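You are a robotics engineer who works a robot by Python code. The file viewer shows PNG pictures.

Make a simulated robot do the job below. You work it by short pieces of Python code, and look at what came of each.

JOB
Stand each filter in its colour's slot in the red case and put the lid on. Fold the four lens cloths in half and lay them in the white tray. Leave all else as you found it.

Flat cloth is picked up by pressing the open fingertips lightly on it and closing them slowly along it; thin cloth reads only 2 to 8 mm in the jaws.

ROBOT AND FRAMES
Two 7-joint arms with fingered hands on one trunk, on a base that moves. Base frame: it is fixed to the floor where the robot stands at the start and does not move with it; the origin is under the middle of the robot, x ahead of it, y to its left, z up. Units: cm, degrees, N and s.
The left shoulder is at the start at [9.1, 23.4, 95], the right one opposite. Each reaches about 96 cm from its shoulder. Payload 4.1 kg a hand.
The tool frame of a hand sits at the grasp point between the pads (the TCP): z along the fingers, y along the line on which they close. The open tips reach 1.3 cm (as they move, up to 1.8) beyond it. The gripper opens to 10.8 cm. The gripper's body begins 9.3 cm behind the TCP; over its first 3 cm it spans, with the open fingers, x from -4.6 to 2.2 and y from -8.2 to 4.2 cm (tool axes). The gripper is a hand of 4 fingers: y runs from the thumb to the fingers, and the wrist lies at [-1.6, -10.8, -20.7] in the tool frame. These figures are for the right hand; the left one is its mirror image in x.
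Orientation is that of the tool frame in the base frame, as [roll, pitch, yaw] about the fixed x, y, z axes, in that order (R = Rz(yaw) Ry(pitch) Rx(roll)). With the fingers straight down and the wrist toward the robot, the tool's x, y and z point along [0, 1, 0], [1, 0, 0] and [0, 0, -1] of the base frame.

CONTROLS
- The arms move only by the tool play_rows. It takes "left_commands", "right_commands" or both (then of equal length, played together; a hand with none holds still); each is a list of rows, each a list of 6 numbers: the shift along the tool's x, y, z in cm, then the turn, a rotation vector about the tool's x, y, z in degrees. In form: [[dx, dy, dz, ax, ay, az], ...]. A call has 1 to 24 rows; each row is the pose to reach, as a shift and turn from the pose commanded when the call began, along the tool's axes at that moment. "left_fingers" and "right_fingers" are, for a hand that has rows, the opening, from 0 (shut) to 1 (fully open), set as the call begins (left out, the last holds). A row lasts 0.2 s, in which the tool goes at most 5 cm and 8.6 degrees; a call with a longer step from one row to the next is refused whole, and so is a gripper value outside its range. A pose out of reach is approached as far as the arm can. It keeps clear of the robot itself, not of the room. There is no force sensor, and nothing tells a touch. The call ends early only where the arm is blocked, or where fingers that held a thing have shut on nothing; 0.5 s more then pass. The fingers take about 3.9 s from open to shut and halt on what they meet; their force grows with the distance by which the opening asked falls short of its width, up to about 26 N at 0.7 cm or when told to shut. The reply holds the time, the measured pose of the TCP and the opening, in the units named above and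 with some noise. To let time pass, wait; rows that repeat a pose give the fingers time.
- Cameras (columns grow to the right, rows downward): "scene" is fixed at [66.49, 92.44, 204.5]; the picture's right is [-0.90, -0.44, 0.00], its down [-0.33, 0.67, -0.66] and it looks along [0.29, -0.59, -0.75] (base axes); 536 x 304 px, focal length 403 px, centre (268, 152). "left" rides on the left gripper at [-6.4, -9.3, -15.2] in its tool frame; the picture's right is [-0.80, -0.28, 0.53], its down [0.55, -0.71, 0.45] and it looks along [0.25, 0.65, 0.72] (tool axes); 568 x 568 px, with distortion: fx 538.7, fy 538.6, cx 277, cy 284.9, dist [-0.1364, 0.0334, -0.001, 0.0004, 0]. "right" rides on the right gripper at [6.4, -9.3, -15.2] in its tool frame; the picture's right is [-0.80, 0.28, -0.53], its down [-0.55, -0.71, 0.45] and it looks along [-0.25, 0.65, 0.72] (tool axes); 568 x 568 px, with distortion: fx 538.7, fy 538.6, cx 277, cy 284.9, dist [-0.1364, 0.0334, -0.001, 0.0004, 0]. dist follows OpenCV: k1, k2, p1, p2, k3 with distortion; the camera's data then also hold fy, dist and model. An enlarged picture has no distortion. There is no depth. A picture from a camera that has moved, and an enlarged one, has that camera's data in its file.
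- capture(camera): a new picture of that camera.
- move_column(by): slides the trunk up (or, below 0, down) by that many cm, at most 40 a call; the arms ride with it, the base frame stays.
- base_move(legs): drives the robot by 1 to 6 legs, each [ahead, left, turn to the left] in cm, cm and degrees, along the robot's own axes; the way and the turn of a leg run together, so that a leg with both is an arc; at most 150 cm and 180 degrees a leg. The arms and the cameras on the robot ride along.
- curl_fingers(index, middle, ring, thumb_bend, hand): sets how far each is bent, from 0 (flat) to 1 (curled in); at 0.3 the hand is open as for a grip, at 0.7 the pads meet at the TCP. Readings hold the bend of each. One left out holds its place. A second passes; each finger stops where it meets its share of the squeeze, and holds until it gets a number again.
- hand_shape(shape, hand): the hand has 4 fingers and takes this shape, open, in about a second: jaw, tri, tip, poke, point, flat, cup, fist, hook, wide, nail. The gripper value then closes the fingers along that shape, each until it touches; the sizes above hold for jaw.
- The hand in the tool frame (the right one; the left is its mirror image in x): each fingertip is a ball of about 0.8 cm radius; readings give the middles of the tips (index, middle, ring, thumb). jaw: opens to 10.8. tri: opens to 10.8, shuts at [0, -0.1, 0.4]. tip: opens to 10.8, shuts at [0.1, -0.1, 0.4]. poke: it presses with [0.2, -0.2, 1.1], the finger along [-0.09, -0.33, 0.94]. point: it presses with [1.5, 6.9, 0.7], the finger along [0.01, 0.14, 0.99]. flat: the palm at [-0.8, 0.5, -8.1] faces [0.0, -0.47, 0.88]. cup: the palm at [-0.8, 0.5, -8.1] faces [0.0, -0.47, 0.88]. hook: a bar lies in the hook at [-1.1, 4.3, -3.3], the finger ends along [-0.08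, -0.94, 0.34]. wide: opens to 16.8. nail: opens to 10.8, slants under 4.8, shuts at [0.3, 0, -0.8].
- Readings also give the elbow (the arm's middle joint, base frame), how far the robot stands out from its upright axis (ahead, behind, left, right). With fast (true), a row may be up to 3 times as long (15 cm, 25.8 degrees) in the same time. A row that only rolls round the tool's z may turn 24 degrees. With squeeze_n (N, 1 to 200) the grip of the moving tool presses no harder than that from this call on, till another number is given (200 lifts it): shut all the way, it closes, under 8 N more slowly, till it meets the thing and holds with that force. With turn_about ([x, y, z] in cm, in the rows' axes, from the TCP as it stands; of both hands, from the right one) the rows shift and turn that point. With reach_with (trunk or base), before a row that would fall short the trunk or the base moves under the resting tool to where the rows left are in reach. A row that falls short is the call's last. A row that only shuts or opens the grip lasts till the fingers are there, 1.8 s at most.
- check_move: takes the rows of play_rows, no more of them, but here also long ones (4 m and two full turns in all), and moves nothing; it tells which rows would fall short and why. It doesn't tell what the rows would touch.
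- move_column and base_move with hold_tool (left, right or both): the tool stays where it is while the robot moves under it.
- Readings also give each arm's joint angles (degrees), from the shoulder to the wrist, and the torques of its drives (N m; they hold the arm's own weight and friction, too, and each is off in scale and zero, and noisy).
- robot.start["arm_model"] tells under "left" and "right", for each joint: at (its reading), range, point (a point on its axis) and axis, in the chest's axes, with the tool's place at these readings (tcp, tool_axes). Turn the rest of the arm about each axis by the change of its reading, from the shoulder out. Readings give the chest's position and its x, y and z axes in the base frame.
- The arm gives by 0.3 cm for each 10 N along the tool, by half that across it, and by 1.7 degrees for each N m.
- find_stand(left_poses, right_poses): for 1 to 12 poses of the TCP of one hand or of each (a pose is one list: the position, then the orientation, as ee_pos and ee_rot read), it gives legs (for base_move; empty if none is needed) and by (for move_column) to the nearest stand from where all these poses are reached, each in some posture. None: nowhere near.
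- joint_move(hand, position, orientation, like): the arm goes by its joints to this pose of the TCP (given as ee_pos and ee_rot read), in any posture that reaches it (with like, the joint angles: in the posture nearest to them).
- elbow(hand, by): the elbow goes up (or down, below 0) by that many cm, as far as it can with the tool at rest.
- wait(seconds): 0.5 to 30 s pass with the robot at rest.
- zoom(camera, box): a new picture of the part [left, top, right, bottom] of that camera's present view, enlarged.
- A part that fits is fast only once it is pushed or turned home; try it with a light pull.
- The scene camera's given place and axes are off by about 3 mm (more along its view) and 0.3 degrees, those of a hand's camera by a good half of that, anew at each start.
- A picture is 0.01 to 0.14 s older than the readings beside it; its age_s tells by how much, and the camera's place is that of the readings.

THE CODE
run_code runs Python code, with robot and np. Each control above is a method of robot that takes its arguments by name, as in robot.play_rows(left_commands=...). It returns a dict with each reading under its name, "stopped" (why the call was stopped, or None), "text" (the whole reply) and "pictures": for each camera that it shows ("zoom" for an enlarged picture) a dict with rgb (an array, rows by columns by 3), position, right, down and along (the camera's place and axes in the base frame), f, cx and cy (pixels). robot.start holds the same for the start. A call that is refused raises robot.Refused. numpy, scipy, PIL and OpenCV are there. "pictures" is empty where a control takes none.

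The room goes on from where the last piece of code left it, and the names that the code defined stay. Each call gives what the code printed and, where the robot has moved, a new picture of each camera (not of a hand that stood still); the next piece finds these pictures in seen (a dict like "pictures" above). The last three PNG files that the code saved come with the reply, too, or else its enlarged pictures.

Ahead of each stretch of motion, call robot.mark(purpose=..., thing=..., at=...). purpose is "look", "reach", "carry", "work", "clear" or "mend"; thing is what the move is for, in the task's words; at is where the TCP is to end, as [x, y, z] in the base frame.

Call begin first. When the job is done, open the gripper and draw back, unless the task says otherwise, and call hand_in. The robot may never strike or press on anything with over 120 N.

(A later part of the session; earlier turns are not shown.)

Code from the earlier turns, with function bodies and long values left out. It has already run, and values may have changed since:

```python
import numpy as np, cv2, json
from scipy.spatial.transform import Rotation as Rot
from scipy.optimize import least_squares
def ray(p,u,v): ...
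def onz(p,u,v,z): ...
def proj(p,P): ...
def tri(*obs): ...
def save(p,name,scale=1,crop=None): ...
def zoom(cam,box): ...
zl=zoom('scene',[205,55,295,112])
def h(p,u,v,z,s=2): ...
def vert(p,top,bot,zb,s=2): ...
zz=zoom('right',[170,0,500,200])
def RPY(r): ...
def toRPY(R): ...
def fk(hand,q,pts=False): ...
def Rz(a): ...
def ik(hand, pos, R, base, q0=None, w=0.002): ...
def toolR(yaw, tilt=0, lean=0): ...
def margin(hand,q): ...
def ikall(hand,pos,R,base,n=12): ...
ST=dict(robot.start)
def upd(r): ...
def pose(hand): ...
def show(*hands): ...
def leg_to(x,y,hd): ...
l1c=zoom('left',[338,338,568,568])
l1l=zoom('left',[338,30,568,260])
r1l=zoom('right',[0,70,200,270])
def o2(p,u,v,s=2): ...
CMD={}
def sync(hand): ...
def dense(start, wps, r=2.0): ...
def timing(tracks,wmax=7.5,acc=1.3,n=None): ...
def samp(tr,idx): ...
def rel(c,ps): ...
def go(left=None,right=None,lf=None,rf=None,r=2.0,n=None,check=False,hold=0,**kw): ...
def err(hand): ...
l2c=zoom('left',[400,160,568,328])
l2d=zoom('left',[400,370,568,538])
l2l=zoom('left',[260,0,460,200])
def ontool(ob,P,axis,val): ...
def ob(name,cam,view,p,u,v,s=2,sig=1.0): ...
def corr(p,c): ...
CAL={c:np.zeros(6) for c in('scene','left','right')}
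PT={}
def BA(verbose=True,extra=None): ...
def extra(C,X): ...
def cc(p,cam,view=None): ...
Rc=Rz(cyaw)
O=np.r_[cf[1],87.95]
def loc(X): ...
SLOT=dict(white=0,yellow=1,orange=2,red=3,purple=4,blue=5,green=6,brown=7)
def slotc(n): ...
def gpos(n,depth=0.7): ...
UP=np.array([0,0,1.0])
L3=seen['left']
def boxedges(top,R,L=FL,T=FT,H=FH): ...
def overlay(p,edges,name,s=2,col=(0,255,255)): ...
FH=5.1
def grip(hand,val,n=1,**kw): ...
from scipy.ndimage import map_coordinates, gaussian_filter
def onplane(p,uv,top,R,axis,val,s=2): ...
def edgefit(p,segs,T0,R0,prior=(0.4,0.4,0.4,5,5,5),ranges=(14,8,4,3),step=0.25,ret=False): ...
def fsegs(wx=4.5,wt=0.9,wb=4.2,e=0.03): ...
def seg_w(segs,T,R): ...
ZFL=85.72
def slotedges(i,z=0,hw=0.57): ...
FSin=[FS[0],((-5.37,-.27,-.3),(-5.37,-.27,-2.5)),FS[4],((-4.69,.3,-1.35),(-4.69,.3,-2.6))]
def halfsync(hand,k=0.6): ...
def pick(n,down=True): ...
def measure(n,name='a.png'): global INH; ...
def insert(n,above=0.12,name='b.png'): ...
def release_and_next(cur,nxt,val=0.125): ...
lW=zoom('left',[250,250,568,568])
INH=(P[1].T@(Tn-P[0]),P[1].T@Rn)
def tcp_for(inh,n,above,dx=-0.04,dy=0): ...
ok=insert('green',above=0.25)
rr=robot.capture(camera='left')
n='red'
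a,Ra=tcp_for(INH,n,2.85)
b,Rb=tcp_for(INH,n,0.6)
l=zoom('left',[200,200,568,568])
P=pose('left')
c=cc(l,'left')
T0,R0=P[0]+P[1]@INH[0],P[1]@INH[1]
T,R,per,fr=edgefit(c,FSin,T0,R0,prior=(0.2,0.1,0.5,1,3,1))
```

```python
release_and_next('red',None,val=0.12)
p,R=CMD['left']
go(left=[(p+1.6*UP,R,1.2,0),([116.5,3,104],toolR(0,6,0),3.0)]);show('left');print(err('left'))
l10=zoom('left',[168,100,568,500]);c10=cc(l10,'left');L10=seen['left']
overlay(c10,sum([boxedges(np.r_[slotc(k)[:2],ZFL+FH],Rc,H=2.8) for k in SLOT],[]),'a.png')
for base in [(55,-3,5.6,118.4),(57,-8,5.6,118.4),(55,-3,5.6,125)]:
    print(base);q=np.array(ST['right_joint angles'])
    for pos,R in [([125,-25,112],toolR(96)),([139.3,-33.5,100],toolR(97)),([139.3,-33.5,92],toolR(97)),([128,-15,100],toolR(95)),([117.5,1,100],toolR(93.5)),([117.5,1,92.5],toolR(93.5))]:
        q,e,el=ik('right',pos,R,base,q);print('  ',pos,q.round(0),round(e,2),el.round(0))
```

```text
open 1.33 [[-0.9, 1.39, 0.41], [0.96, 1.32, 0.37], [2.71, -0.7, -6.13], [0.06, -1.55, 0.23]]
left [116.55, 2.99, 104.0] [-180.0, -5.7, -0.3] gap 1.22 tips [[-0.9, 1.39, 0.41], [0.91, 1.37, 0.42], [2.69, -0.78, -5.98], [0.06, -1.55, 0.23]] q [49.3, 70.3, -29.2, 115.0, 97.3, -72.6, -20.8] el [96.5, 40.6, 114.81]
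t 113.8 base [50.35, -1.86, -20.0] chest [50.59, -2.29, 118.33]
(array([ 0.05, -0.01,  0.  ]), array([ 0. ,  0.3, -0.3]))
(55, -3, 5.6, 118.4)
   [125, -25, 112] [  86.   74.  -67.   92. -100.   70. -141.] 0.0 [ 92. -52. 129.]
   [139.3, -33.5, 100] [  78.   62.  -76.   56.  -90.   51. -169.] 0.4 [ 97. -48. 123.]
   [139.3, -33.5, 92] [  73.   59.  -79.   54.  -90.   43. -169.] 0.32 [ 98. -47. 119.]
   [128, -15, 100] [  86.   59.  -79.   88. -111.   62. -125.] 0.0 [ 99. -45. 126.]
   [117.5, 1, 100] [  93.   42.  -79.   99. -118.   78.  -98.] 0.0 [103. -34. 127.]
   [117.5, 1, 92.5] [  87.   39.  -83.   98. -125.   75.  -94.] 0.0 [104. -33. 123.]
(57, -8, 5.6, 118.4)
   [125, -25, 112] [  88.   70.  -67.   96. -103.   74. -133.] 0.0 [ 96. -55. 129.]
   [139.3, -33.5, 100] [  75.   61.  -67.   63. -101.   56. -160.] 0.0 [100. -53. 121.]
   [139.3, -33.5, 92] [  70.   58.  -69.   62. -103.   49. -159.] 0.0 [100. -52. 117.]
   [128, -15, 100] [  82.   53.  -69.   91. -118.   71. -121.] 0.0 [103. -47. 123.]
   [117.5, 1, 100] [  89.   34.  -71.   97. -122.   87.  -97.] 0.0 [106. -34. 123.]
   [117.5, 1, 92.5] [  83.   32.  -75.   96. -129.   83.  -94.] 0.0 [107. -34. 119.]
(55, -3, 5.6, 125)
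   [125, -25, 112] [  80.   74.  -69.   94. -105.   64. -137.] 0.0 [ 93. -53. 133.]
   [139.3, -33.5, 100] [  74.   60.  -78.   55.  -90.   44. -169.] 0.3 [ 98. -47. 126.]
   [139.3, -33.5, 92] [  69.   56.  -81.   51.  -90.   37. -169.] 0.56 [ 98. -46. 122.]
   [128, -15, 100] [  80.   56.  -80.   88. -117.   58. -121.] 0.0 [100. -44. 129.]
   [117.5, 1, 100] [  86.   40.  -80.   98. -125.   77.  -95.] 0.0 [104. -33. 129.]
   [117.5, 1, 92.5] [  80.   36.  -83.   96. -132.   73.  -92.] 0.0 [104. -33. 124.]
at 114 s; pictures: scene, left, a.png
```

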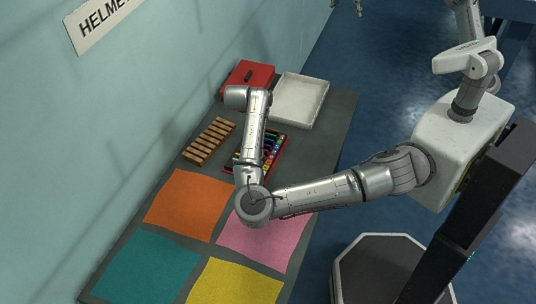

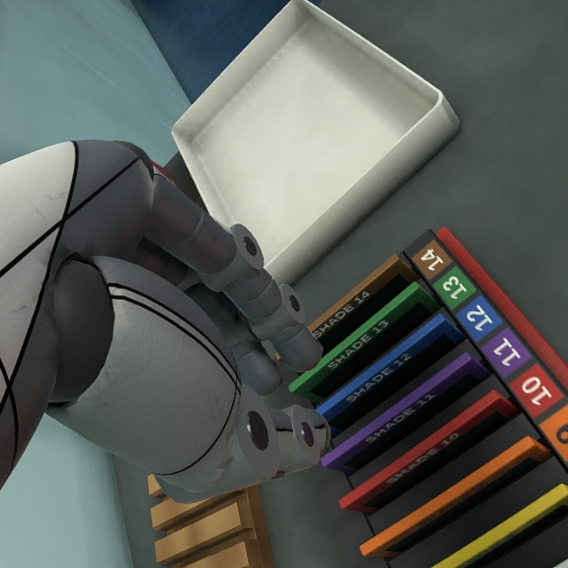

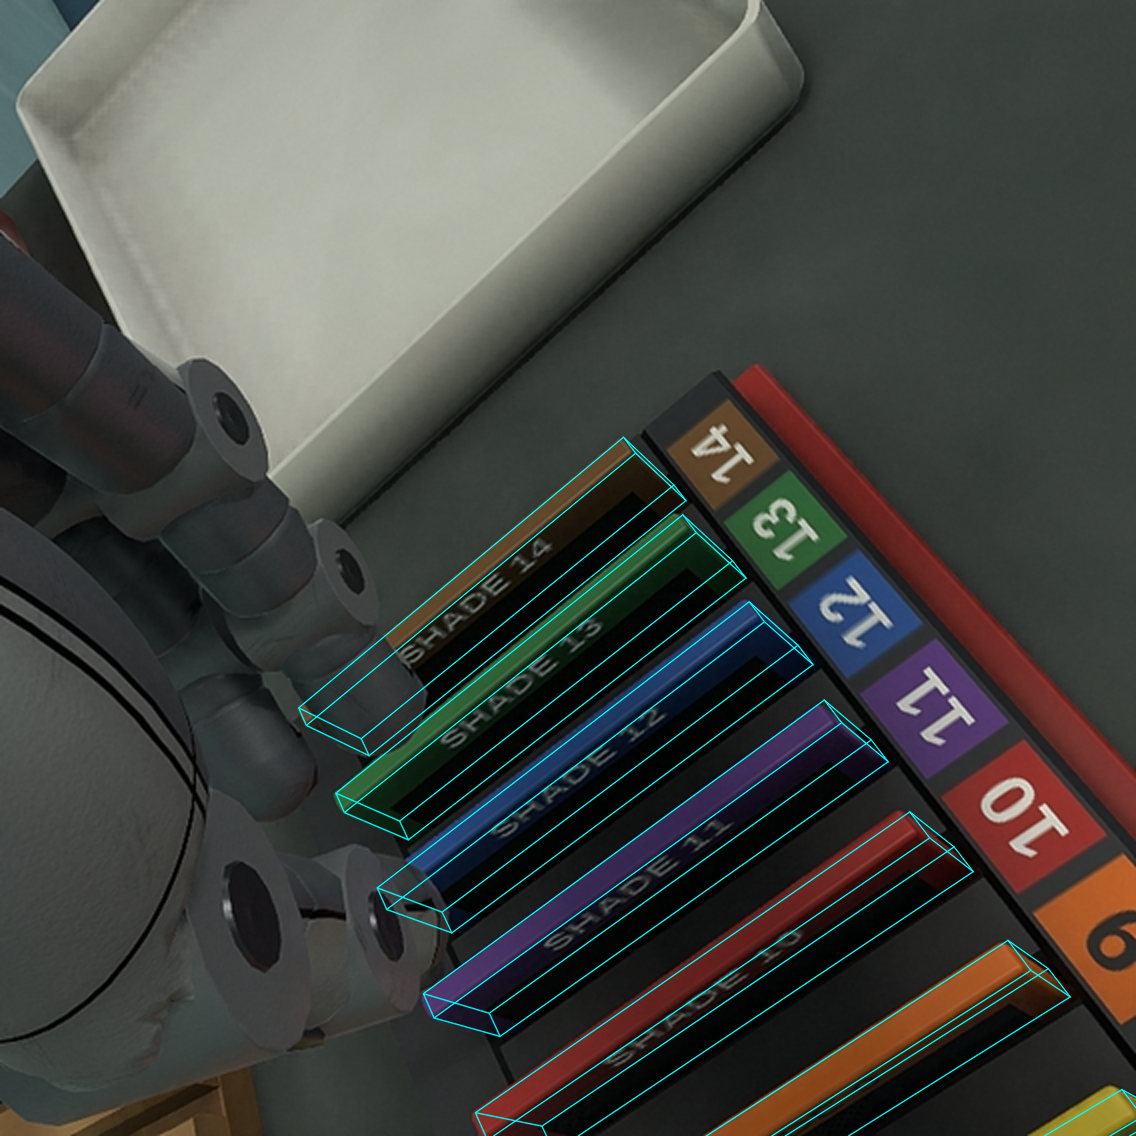

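```python
LIDC=np.mean([PT[k] for k in('lidFL','lidNL','lidFR','lidNR')],0);print(LIDC)
robot.mark(purpose='reach',thing='lid',at=[139.3,-33.5,92])
r=upd(robot.base_move(legs=[leg_to(57,-10,5.6)]));show('left','right');sync('left');sync('right')
r=upd(robot.hand_shape(shape='tri',hand='right'));sync('right')
wp=[([137.5,-32.5,102],toolR(97),4.0)]
go(right=wp,check=True)
go(right=wp,rf=0.33,n=12);show('right');print(err('right'))
R2=seen['right'];PR2=pose('right')
```

```text
[139.26 -33.46  90.6 ]
left [114.33, 23.29, 103.99] [179.9, -5.7, 25.5] gap 1.22 tips [[-0.9, 1.39, 0.41], [0.91, 1.37, 0.42], [2.69, -0.78, -5.98], [0.06, -1.55, 0.23]] q [49.3, 70.3, -29.2, 115.1, 97.3, -72.5, -20.8] el [79.9, 48.4, 114.8]
right [123.61, -27.46, 125.84] [-179.8, 0.0, 95.7] gap 10.8 tips [[0.87, 6.09, 0.39], [-1.01, 6.14, 0.41], [-2.75, 6.13, -0.07], [-0.71, -6.13, 0.24]] q [100.2, 70.6, -63.2, 87.5, -94.5, 86.0, -139.8] el [95.1, -55.9, 135.0]
t 115.7 base [57.07, -10.1, 5.6] chest [57.29, -10.19, 118.33]
11 rows; every row is in reach
right fingertips at the last pose, as now bent (base frame): [[143.3, -30.8, 101.7], [143.7, -32.7, 101.7], [136.9, -35.3, 107.8], [131.4, -34.0, 101.9]]
right [137.45, -32.51, 102.11] [-179.9, 0.0, 96.8] gap 3.42 tips [[1.0, 2.38, 0.43], [-1.03, 2.5, 0.48], [-2.71, -0.81, -6.02], [-0.21, -2.55, 0.34]] q [78.4, 62.0, -67.6, 70.5, -103.2, 59.6, -152.3] el [99.5, -54.9, 122.9]
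t 119.9 base [57.06, -10.1, 5.6] chest [57.38, -10.24, 118.33]
(array([-0.05, -0.01,  0.11]), array([-0.01,  0.1 , -0.2 ]))
at 120 s; pictures: scene, right, left
```

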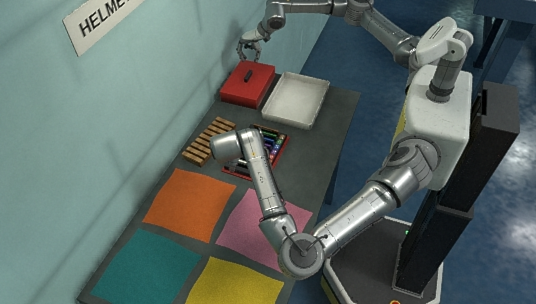

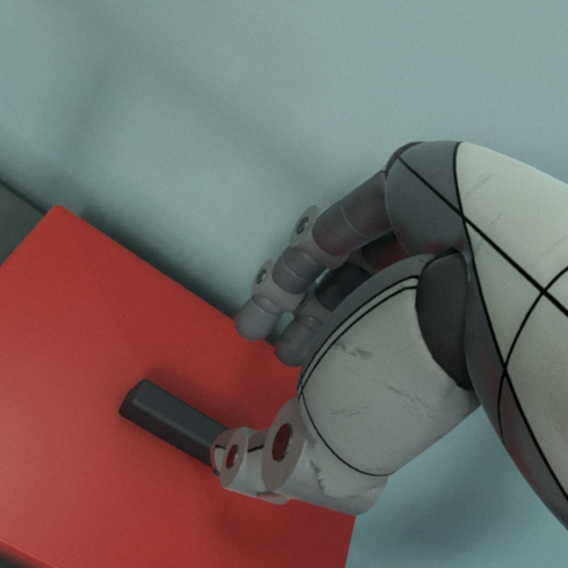

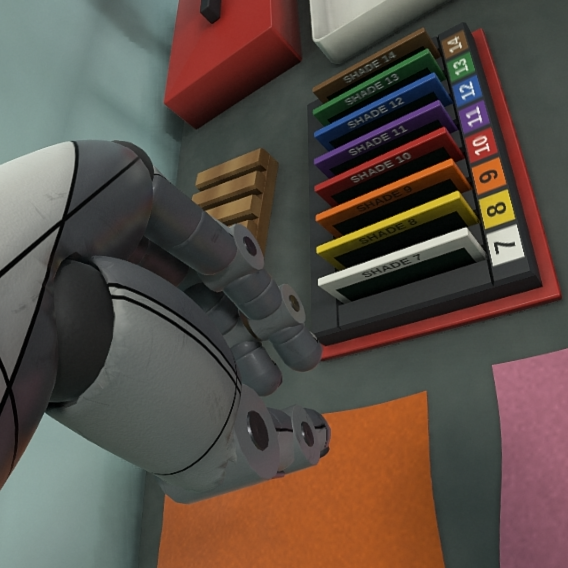

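```python
def rbox_sil(cam,T,R,dims,r,rb=0.05,step=0.8):
    # silhouette sample points of a rounded box; T = middle of its top face
    a,b,H=dims[0]/2,dims[1]/2,dims[2];C=R.T@(np.array(cam)-T);out=[]
    ed=[]
    for s in(-1,1):
        ed.append(((s*(a-r),-b+1,-r),(s*(a-r),b-1,-r),(s,0,0),(0,0,1),r,26));ed.append(((-a+1,s*(b-r),-r),(a-1,s*(b-r),-r),(0,s,0),(0,0,1),r,18))
        ed.append(((s*(a-rb),-b+1,-H+rb),(s*(a-rb),b-1,-H+rb),(s,0,0),(0,0,-1),rb,26));ed.append(((-a+1,s*(b-rb),-H+rb),(a-1,s*(b-rb),-H+rb),(0,s,0),(0,0,-1),rb,18))
        for t in(-1,1): ed.append(((s*(a-r),t*(b-r),-0.7),(s*(a-r),t*(b-r),-H+0.5),(s,0,0),(0,t,0),r,8))
    X=[];D=[];N=[];OK=[];ID=[]
    for k,(A,B,n1,n2,rr,m) in enumerate(ed):
        A,B,n1,n2=map(lambda v:np.array(v,float),(A,B,n1,n2));d=(B-A)/np.linalg.norm(B-A);nn=np.cross(d,A-C);nn/=np.linalg.norm(nn)
        if nn@(n1+n2)<0: nn=-nn
        ok=nn@n1>0.02 and nn@n2>0.02
        X.append(np.linspace(A,B,m)+rr*nn);D+=[d]*m;N+=[nn]*m;OK+=[ok]*m;ID+=[k]*m
    return np.concatenate(X)@R.T+T,np.array(D)@R.T,np.array(N)@R.T,np.array(OK),np.array(ID)
def redness(rgb):
    f=gaussian_filter(rgb.astype(float),(0.8,0.8,0));return (f[...,0]-f[...,1])/(f[...,0]+f[...,1]+12)
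def find_sil(p,X,D,N,OK,rg,thr=0.15):
    if '_red' not in p: p['_red']=redness(p['rgb'])
    im=p['_red'];H,W=im.shape
    front=(X-p['position'])@p['along']>3
    Xc=(X-p['position']);front&=np.hypot(Xc@p['right'],Xc@p['down'])<0.9*(Xc@p['along'])
    uv=proj(p,X);t=proj(p,X+0.01*D)-uv;t/=np.linalg.norm(t,axis=1)[:,None];nn=np.c_[-t[:,1],t[:,0]]
    nn*=np.sign(((proj(p,X+0.01*N)-uv)*nn).sum(1))[:,None]
    s=np.arange(-rg-2,rg+2.01,0.25);q=uv[:,None]+s[None,:,None]*nn[:,None]
    prof=map_coordinates(im,[q[...,1],q[...,0]],order=1,mode='nearest')
    gm=prof[:,:-12]-prof[:,12:];ss=s[6:-6];j=np.argmax(gm,1)
    ok=OK&front&(gm[np.arange(len(j)),j]>thr)&(uv[:,0]>6)&(uv[:,0]<W-7)&(uv[:,1]>6)&(uv[:,1]<H-7)&(np.abs(ss[j])<rg-0.3)
    # refine with the brightness/colour gradient near the redness edge
    if '_im' not in p: p['_im']=gaussian_filter(p['rgb'].astype(float),(0.7,0.7,0))
    s2=np.arange(-3,3.01,0.25);q=uv[:,None]+(ss[j][:,None]+s2[None])[...,None]*nn[:,None]
    pr=np.stack([map_coordinates(p['_im'][:,:,c],[q[...,1],q[...,0]],order=1,mode='nearest') for c in range(3)],-1)
    g2=np.linalg.norm(pr[:,6:]-pr[:,:-6],axis=2);off=s2[3:-3][np.argmax(g2,1)]
    return uv+(ss[j]+off)[:,None]*nn,nn,ok
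def lidfit(views,T0,R0,dims,r,free_dims=False,prior=(1,1,1,3,3,3),ranges=(14,6,3),cams=None,skip=()):
    x=np.zeros(10+6*3);cl=['scene','left','right']
    def un(x): return T0+x[:3],Rot.from_rotvec(np.radians(x[3:6])).as_matrix()@R0,np.array(dims)+x[6:9],r+x[9]
    pr=np.r_[prior,[0.5,0.5,0.5,0.2] if free_dims else [1e-3]*4,np.concatenate([np.array((cams or {}).get(c,[1e-3]*6)) for c in cl])]
    for rg in ranges:
        T,R,dm,rr=un(x);tg=[]
        for k,(p,cam) in enumerate(views):
            q=corr(p,x[10+6*cl.index(cam):16+6*cl.index(cam)]);X,D,N,OK,ID=rbox_sil(q['position'],T,R,dm,rr)
            OK=OK&~np.isin(ID,[e for v,e in skip if v==k])
            tg.append(find_sil(q,X,D,N,OK,rg)+(ID,));p['_red']=q['_red'];p['_im']=q['_im']
        def f(x,split=False):
            T,R,dm,rr=un(x);rs=[]
            for (p,cam),(uv,nn,ok,ID) in zip(views,tg):
                q=corr(p,x[10+6*cl.index(cam):16+6*cl.index(cam)]);X=rbox_sil(q['position'],T,R,dm,rr)[0]
                rs.append(((proj(q,X[ok])-uv[ok])*nn[ok]).sum(1) if ok.any() else np.zeros(0))
            return rs if split else np.concatenate([a/1.5 for a in rs]+[x/pr])
        x=least_squares(f,x,loss='cauchy',f_scale=max(rg/4,1.0),x_scale=pr).x
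    rs=f(x,True)
    info=[{int(e):(round(float(np.median(a[t[3][t[2]]==e])),1),int((t[3][t[2]]==e).sum())) for e in np.unique(t[3][t[2]])} for a,t in zip(rs,tg)]
    return un(x)+(x[10:].reshape(3,6),info)
def lidover(p,T,R,dims,r,name,extra=(),s=2):
    X,D,N,OK,ID=rbox_sil(p['position'],T,R,dims,r)
    overlay(p,[(X[ID==k][0],X[ID==k][-1]) for k in np.unique(ID[OK])]+list(extra),name,s)
l11=zoom('left',[140,0,340,200]);r2=zoom('right',[0,168,400,568]);s11=zoom('scene',[205,55,295,112]);l11c=zoom('left',[270,10,568,380])
V=[(cc(l1l,'left','L1'),'left'),(cc(l2l,'left','L2'),'left'),(cc(zl,'scene'),'scene'),(cc(zz,'right'),'right'),(cc(r1l,'right'),'right'),(cc(r2,'right'),'right'),(cc(l11,'left'),'left'),(cc(L3,'left'),'left')]
T,R,LD,LR,dc,info=lidfit(V,np.r_[LIDC[:2],90.65],Rz(7),(16.9,25.2,5.65),0.3,True,prior=(1,1,1,0.05,0.05,3),cams=dict(right=[.15,.15,.15,.15,.15,.15],scene=[.1,.1,.1,.05,.05,.05]))
print(T,toRPY(R),LD,LR,dc)
for i in info: print(i)
LT,LRm=T,R
lidover(corr(V[5][0],dc[2]),T,R,LD,LR,'a.png');lidover(V[6][0],T,R,LD,LR,'b.png')
```

```text
[139.3  -33.38  90.92] [0.08 0.   6.5 ] [17.23 25.47  5.86] 0.6768384384173544 [[-0.01 -0.   -0.02  0.01 -0.   -0.  ]
 [ 0.    0.   -0.   -0.    0.    0.  ]
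 [ 0.12  0.18 -0.38  0.16  0.07 -0.12]]
{1: (0.2, 3), 6: (-0.2, 26), 11: (-0.1, 7)}
{2: (-0.5, 6), 6: (0.3, 26), 9: (-0.3, 18), 11: (0.2, 8)}
{1: (0.2, 18), 2: (0.0, 25), 4: (-0.0, 8), 6: (-0.0, 26), 9: (-0.0, 18), 11: (0.2, 8)}
{1: (-0.0, 18), 4: (0.5, 5), 6: (0.4, 8)}
{1: (-0.1, 18), 2: (-0.3, 11), 4: (-0.4, 8), 6: (-0.5, 14)}
{1: (0.3, 4), 2: (-0.3, 1), 6: (0.0, 15), 7: (-0.3, 6)}
{2: (0.5, 13), 6: (-0.0, 24), 9: (0.0, 18), 11: (0.1, 8)}
{2: (0.5, 19), 6: (-0.5, 24), 9: (0.7, 18), 11: (0.4, 8)}
at 120 s; pictures: a.png, b.png
```

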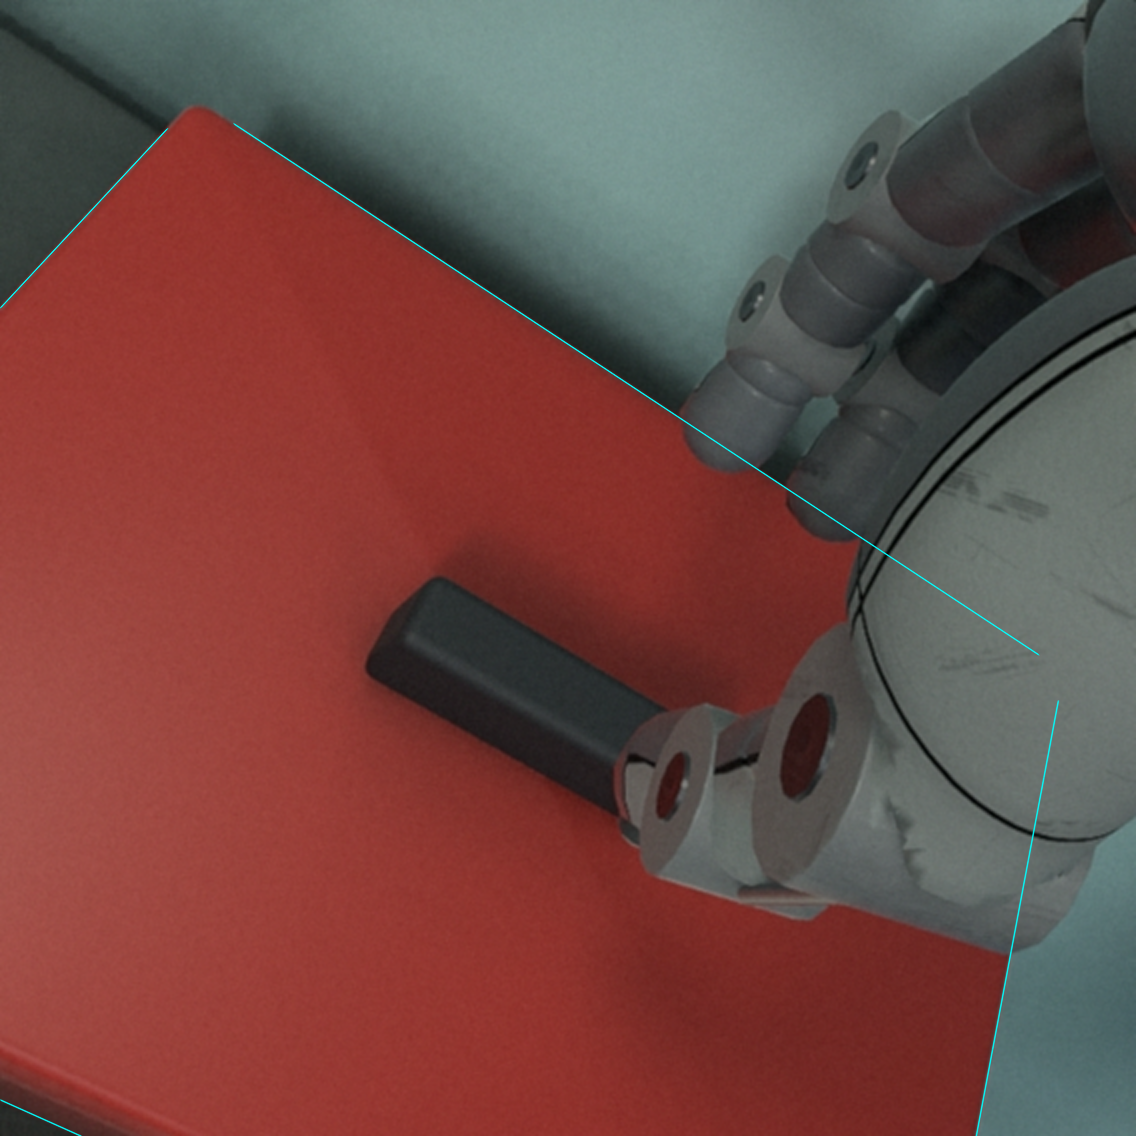

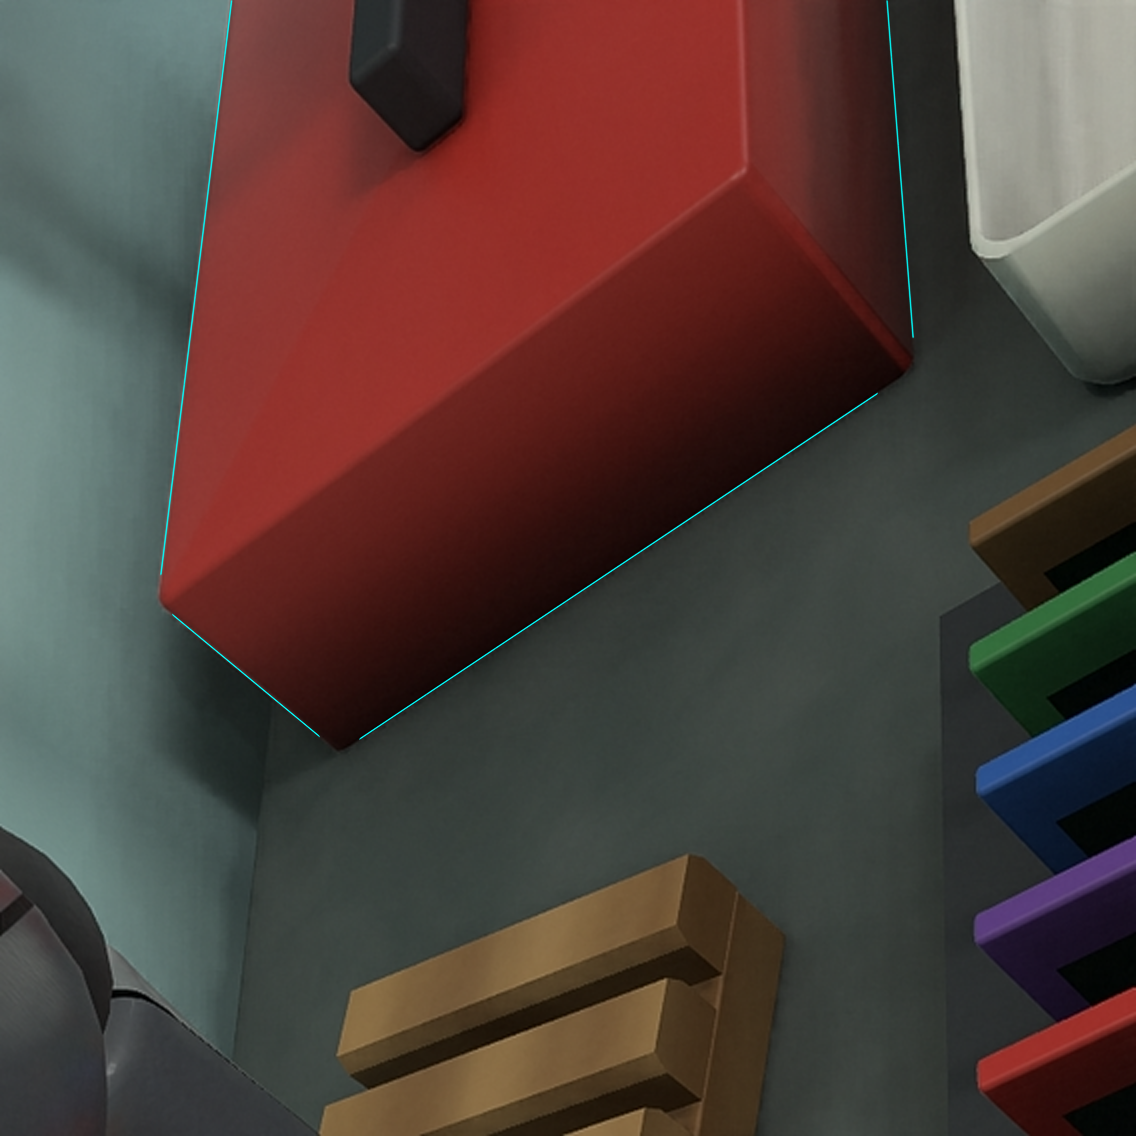

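```python
import types
def lidfit2(r,rb,**kw):
    d=rbox_sil.__defaults__;rbox_sil.__defaults__=(rb,0.8)
    src=lidfit
    out=lidfit_r(V,LT+[0,0,-0.15],LRm,(17.0,25.25,5.7),r,**kw);rbox_sil.__defaults__=d;return out
import inspect
def lidfit_r(views,T0,R0,dims,r,**kw):
    g=rbox_sil
    def fixed(cam,T,R,dm,rr,*a): return g(cam,T,R,dm,r,*a)
    globals()['rbox_sil']=fixed
    try: return lidfit(views,T0,R0,dims,r,**kw)
    finally: globals()['rbox_sil']=g
for r_,rb in [(0.25,0.05),(0.25,0.15),(0.3,0.25)]:
    T,R,LD,_,dc,info=lidfit2(r_,rb,free_dims=True,prior=(1,1,1,0.05,0.05,3),cams=dict(right=[.15,.15,.15,.15,.15,.15],scene=[.1,.1,.1,.05,.05,.05]))
    print(r_,rb,T,toRPY(R),LD,T[2]-LD[2],dc[2],np.sqrt(np.mean([v[0]**2 for i in info for v in i.values()])))
im=cv2.resize(r2['rgb'],None,fx=2,fy=2,interpolation=cv2.INTER_CUBIC)
for cal,col in ((CAL['right'],(255,255,0)),(CAL['right']+dc[2],(0,255,255))):
    q=corr(r2,cal)
    for t in np.array(ST['right_fingertips'])[[0,1,3]]:
        X=PR2[0]+PR2[1]@t;u,v=proj(q,X)[0];d=np.linalg.norm(X-q['position'])
        cv2.circle(im,(int(2*u),int(2*v)),int(2*0.78/d*q['f']),col,1)
save(im,'a.png',2,(560,330,960,900))
def blockedges(Oc=None,Rb=None,a=8.2,b=12.3,ch=0.25,chz=0.43):
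    Oc=O+Rc@[-5.51,-9.81,0] if Oc is None else Oc;Rb=Rc if Rb is None else Rb;E=[]
    for aa,bb,z in((a-ch,b-ch,0),(a,b,-chz),(a,b,-2.23)):
        C=[Oc+Rb@[sx*aa,sy*bb,z] for sx,sy in((1,1),(1,-1),(-1,-1),(-1,1))];E+=[(C[k],C[(k+1)%4]) for k in range(4)]
    return E
overlay(cc(lW,'left'),blockedges(),'b.png');overlay(cc(l11c,'left'),blockedges(),'c.png')
```

```text
0.25 0.05 [139.24 -33.38  90.82] [ 0.18 -0.    6.55] [17.04 25.29  5.85] 84.97102673482478 [ 0.17  0.21 -0.43  0.15  0.03 -0.09] 0.3831112025879524
0.25 0.15 [139.23 -33.38  90.82] [ 0.21 -0.01  6.56] [17.05 25.3   5.9 ] 84.92144839097195 [ 0.16  0.2  -0.42  0.15  0.04 -0.1 ] 0.5241063823309158
0.3 0.25 [139.23 -33.37  90.84] [ 0.17 -0.    6.54] [17.08 25.31  5.95] 84.89207048410394 [ 0.15  0.19 -0.43  0.14  0.05 -0.1 ] 0.5241063823309157
at 120 s; pictures: a.png, b.png, c.png
```

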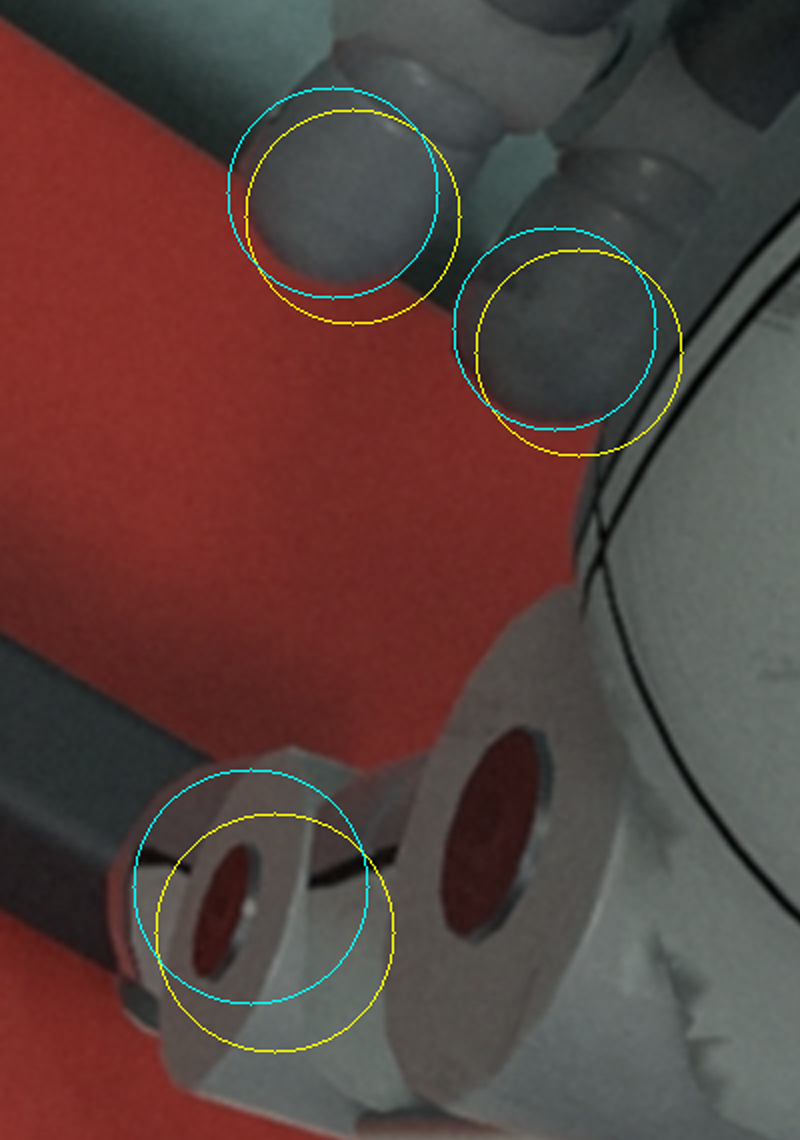

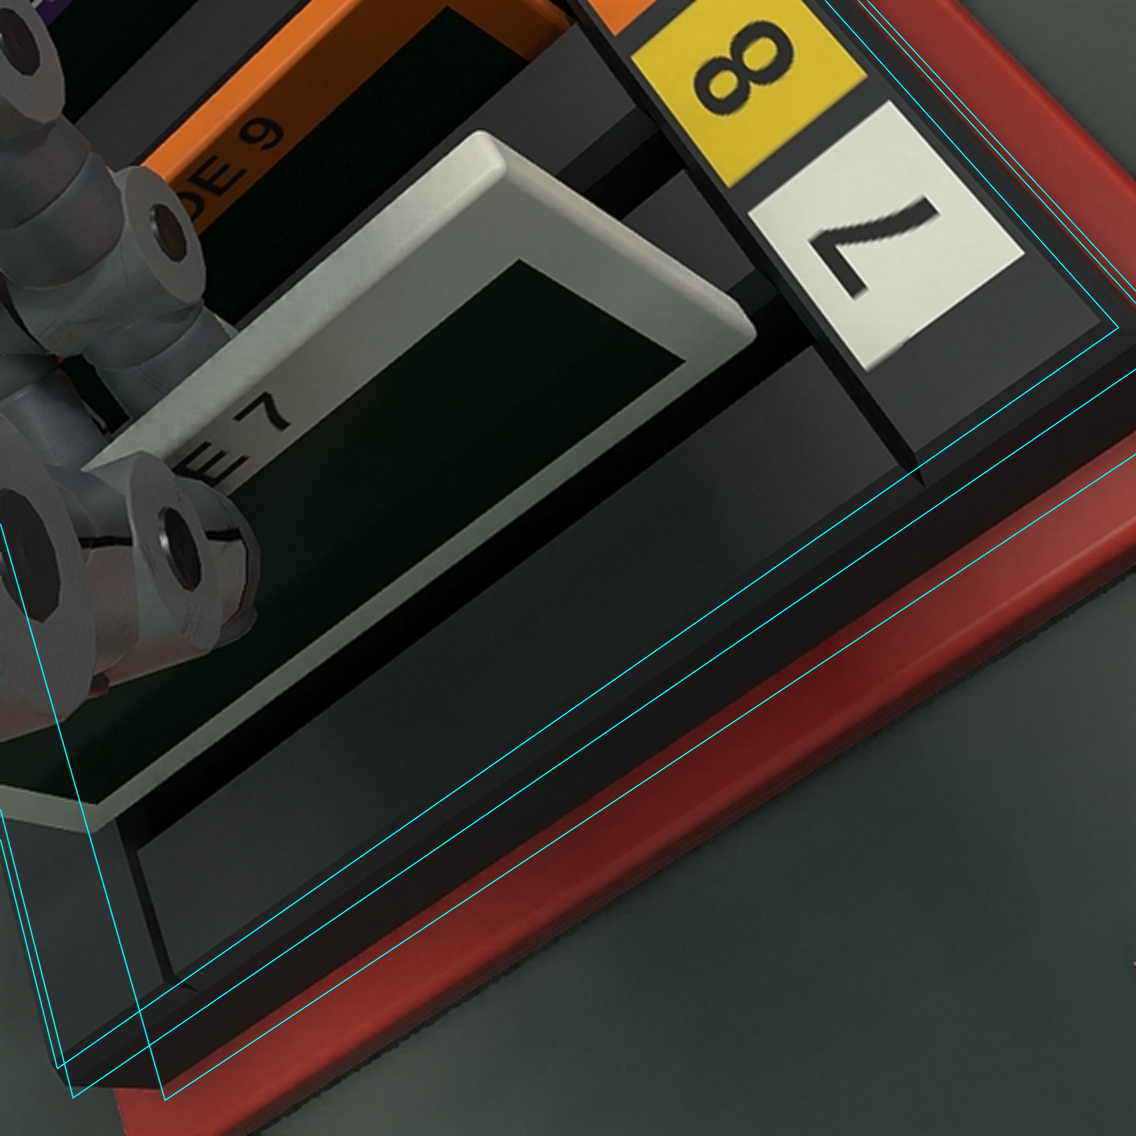

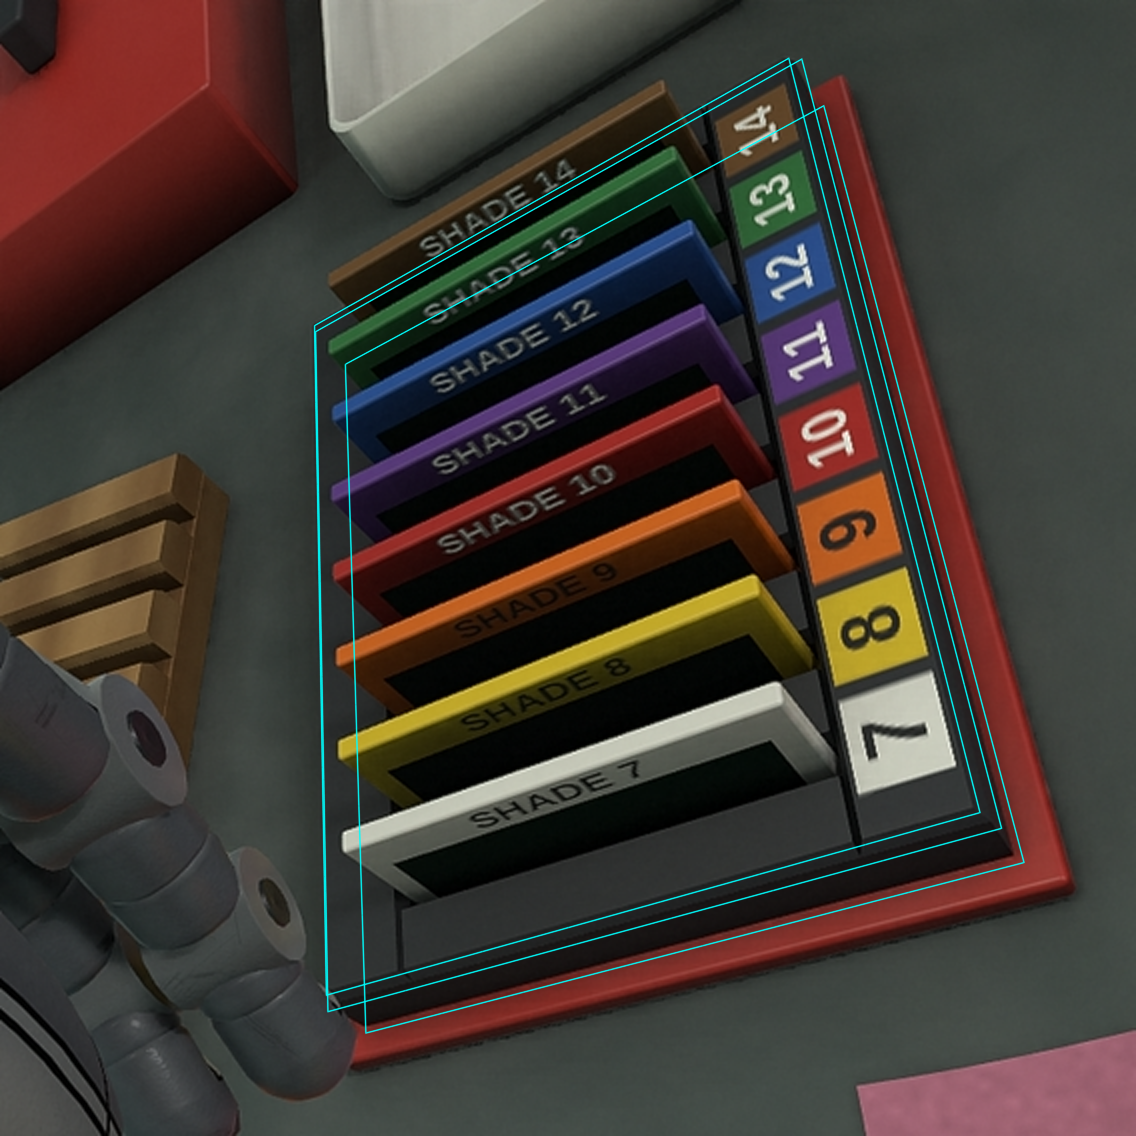

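```python
CAL['right']=CAL['right']+np.array([0.17,0.21,-0.43,0.15,0.03,-0.09]);LD=np.array([17.04,25.29,5.85]);LT=np.array([139.24,-33.38,90.83]);LRm=Rz(6.55)
cW=cc(lW,'left');c11=cc(l11c,'left')
pts=[(cW,(52,1059),(1,1,0)),(cW,(68,1086),(1,1,1)),(cW,(161,1086),(1,1,2)),(cW,(1101,320),(-1,1,0)),(c11,(975,811),(-1,1,0)),(c11,(1013,855),(-1,1,2)),(c11,(789,61),(-1,-1,0)),(c11,(317,325),(1,-1,0)),(c11,(329,992),(1,1,0)),
     (cc(l1c,'left','L1'),(249,917),(1,1,0)),(cc(l1c,'left','L1'),(917,41),(1,-1,0)),(cc(l2d,'left','L2'),(239,802),(1,1,0)),(cc(l2c,'left','L2'),(321,272),(1,-1,0)),(c10,(712,373),(-1,-1,0))]
def f(x):
    Oc=np.array([x[0],x[1],87.95]);R=Rz(x[2]);r=[]
    for p,uv,(sx,sy,k) in pts:
        X=Oc+R@[sx*(x[3]-(x[5] if k==0 else 0)),sy*(x[4]-(x[5] if k==0 else 0)),[0,-x[6],-x[7]][k]]
        r+=list(proj(p,X)[0]-((np.array(uv)+.5)/2-.5))
    return np.r_[r,(x[7]-2.23)/0.05]
s=least_squares(f,np.r_[(O+Rc@[-5.51,-9.81,0])[:2],3.53,8.1,12.2,0.15,0.4,2.23]);print(s.x,s.fun.round(1),O+Rc@[-5.51,-9.81,0])
BO=np.array([s.x[0],s.x[1],87.95]);BR=Rz(s.x[2]);BA_,BB_=s.x[3:5]
Rl=toolR(96.55);gl=LT+[0,0,1.05]-Rl@np.array([-0.05,-0.05,0.4]);print(gl)
robot.mark(purpose='reach',thing='lid',at=list(map(float,gl)))
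halfsync('right')
go(right=[(gl+3.5*UP,Rl,3.0,1.5),(gl,Rl,1.2)]);print(err('right'),ST['right_fingertips'])
r3=zoom('right',[0,168,400,568]);save(r3,'a.png',1.5)
grip('right',0,squeeze_n=20);show('right');print(err('right'))
r4=zoom('right',[0,168,400,568]);lidover(cc(r4,'right'),LT,LRm,LD,0.25,'b.png')
```

```text
[117.5    1.03   3.6    8.1   12.2    0.2    0.33   2.17] [ 2.2  1.1  0.  -1.   0.6  0.6  2.   2.1 -0.2 -1.   0.8  0.6 -2.1 -0.6 -1.6  0.3 -1.2 -0.2  1.7 -1.4 -0.5  0.7  0.4 -2.9 -0.7 -0.6 -0.   0.9 -1.3] [117.45   1.07  87.95]
[139.28 -33.32  92.28]
(array([-0.03, -0.06,  0.03]), array([-0.01,  0.1 ,  0.25])) [[1.0, 2.38, 0.43], [-1.03, 2.5, 0.48], [-2.71, -0.81, -6.02], [-0.21, -2.55, 0.34]]
right [139.27, -33.38, 92.3] [-180.0, 0.0, 96.8] gap 1.15 tips [[1.08, 1.18, 0.51], [-0.94, 1.24, 0.41], [-2.67, -0.78, -6.46], [-0.01, -1.36, 0.2]] q [71.3, 57.3, -69.1, 64.3, -105.8, 50.6, -154.2] el [100.3, -53.8, 117.9]
t 123.6 base [57.06, -10.1, 5.6] chest [57.41, -10.24, 118.32]
(array([-0.01, -0.06,  0.02]), array([-0.  ,  0.  ,  0.25]))
at 124 s; pictures: scene, right, a.png, b.png
```

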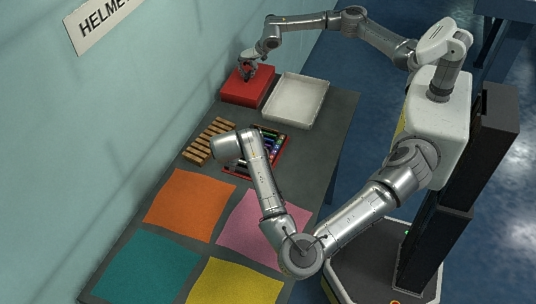

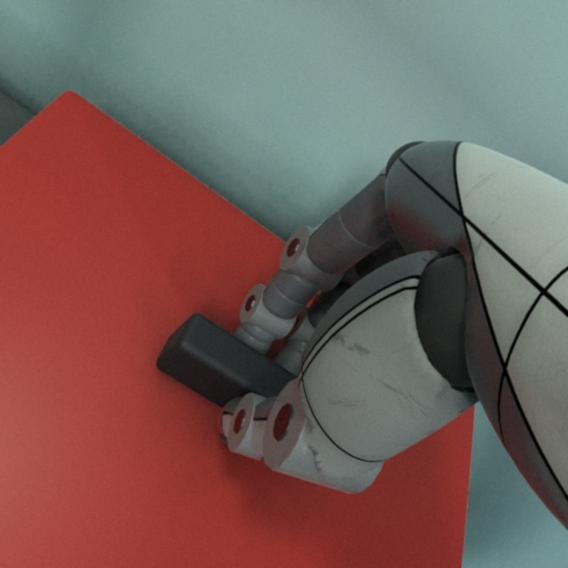

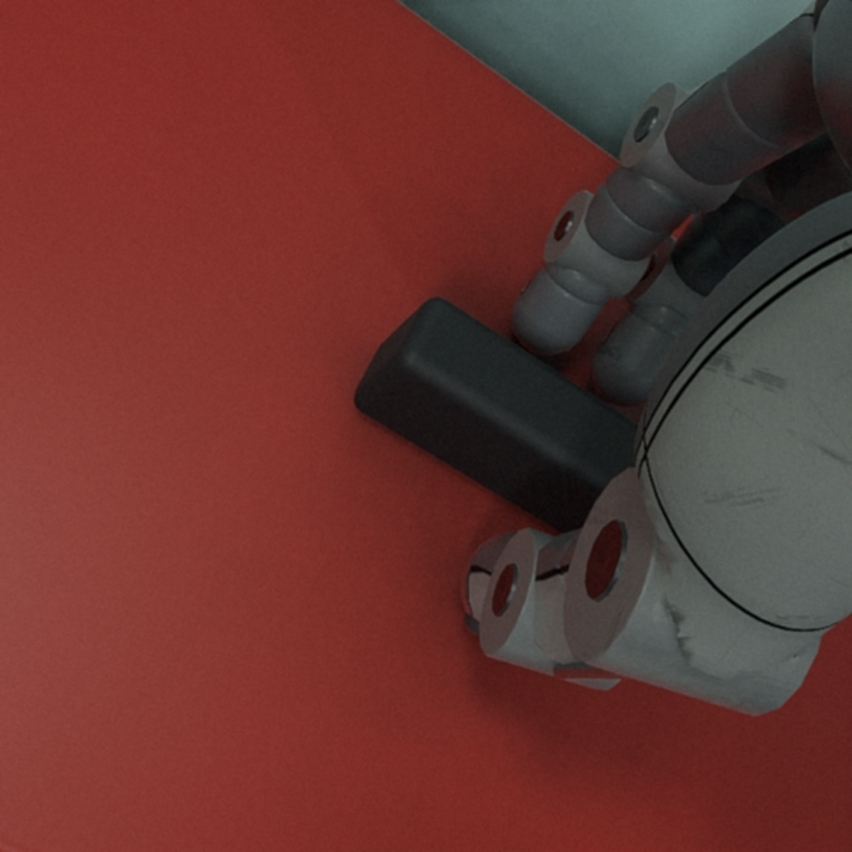

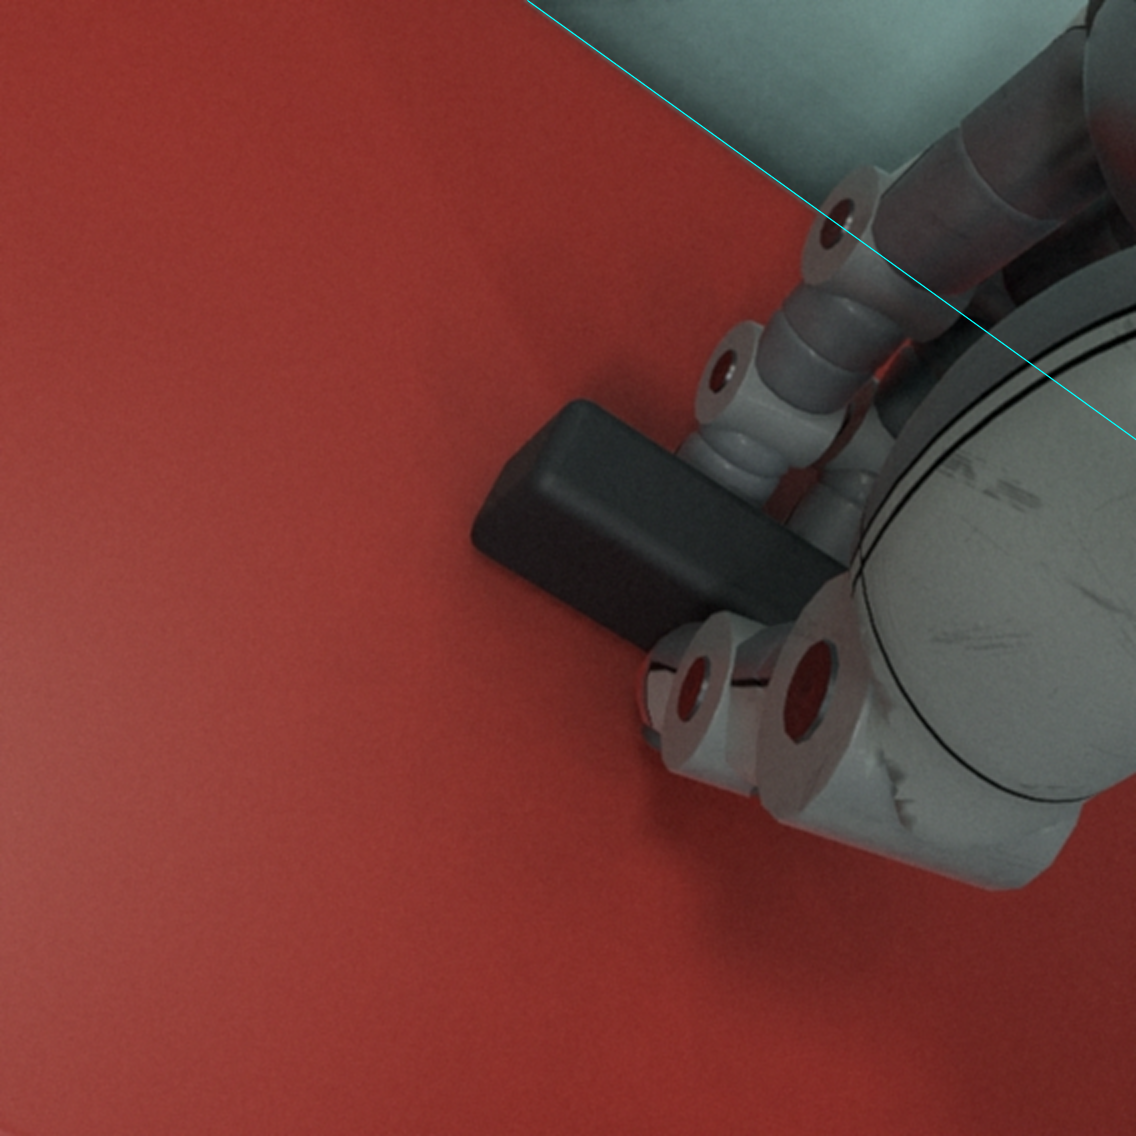

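```python
P=pose('right');LINH=(P[1].T@(LT-P[0]),P[1].T@LRm)
def lid_tcp(inh,zb,dx=0,dy=0):
    top=BO+BR@[dx,dy,0];top[2]=zb+LD[2];Rt=BR@inh[1].T;return top-Rt@inh[0],Rt
hp,hR=lid_tcp(LINH,92.6);p0,R0=CMD['right']
robot.mark(purpose='carry',thing='lid',at=list(map(float,lid_tcp(LINH,85.75)[0])))
go(right=[(p0+2*UP,R0,1.0,0),(p0+[-1,0,9.8],R0,2.5,4),(hp+2.2*UP,hR,3.5,2),(hp,hR,1.2)]);show('right');print(err('right'))
def lidmeasure(T0,R0,lbox=[240,0,568,328],skip=()):
    a=zoom('left',lbox);b=robot.capture(camera='right')['pictures']['right'];s=zoom('scene',[205,105,305,187])
    Vv=[(cc(a,'left'),'left'),(cc(b,'right'),'right'),(cc(s,'scene'),'scene')]
    T,R,_,_,_,info=lidfit(Vv,T0,R0,LD,0.25,ranges=(20,10,5,3),skip=skip)
    print('lid top',BR.T@(T-BO),'bottom',BR.T@(T-R[:,2]*LD[2]-BO),'rot',toRPY(BR.T@R));print(info)
    return T,R,Vv
P=pose('right');T,R,Vv=lidmeasure(P[0]+P[1]@LINH[0],P[1]@LINH[1])
for v,nm in zip(Vv,'abc'): lidover(v[0],T,R,LD,0.25,nm+'.png',s=2 if nm!='b' else 1)
```

```text
right [117.33, 0.98, 99.96] [-180.0, 0.1, 93.9] gap 0.94 tips [[1.01, 1.11, 0.47], [-0.9, 1.2, 0.37], [-2.69, -0.4, -7.09], [0.03, -1.46, 0.32]] q [92.5, 32.0, -74.2, 94.8, -120.5, 85.1, -95.1] el [106.4, -34.6, 125.01]
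t 129.1 base [57.06, -10.1, 5.6] chest [57.38, -10.07, 118.39]
(array([-0.2 , -0.05,  0.04]), array([-0.1 , -0.01,  0.05]))
lid top [-0.31 -0.06 10.44] bottom [-0.41 -0.11  4.59] rot [-0.5   1.07  2.21]
[{1: (0.5, 5), 2: (-0.1, 9), 9: (0.0, 16)}, {1: (-0.8, 9), 6: (0.0, 13)}, {1: (1.6, 5), 2: (-0.2, 21), 4: (0.9, 6), 6: (-0.3, 11)}]
at 129 s; pictures: scene, right, a.png, b.png, c.png
```

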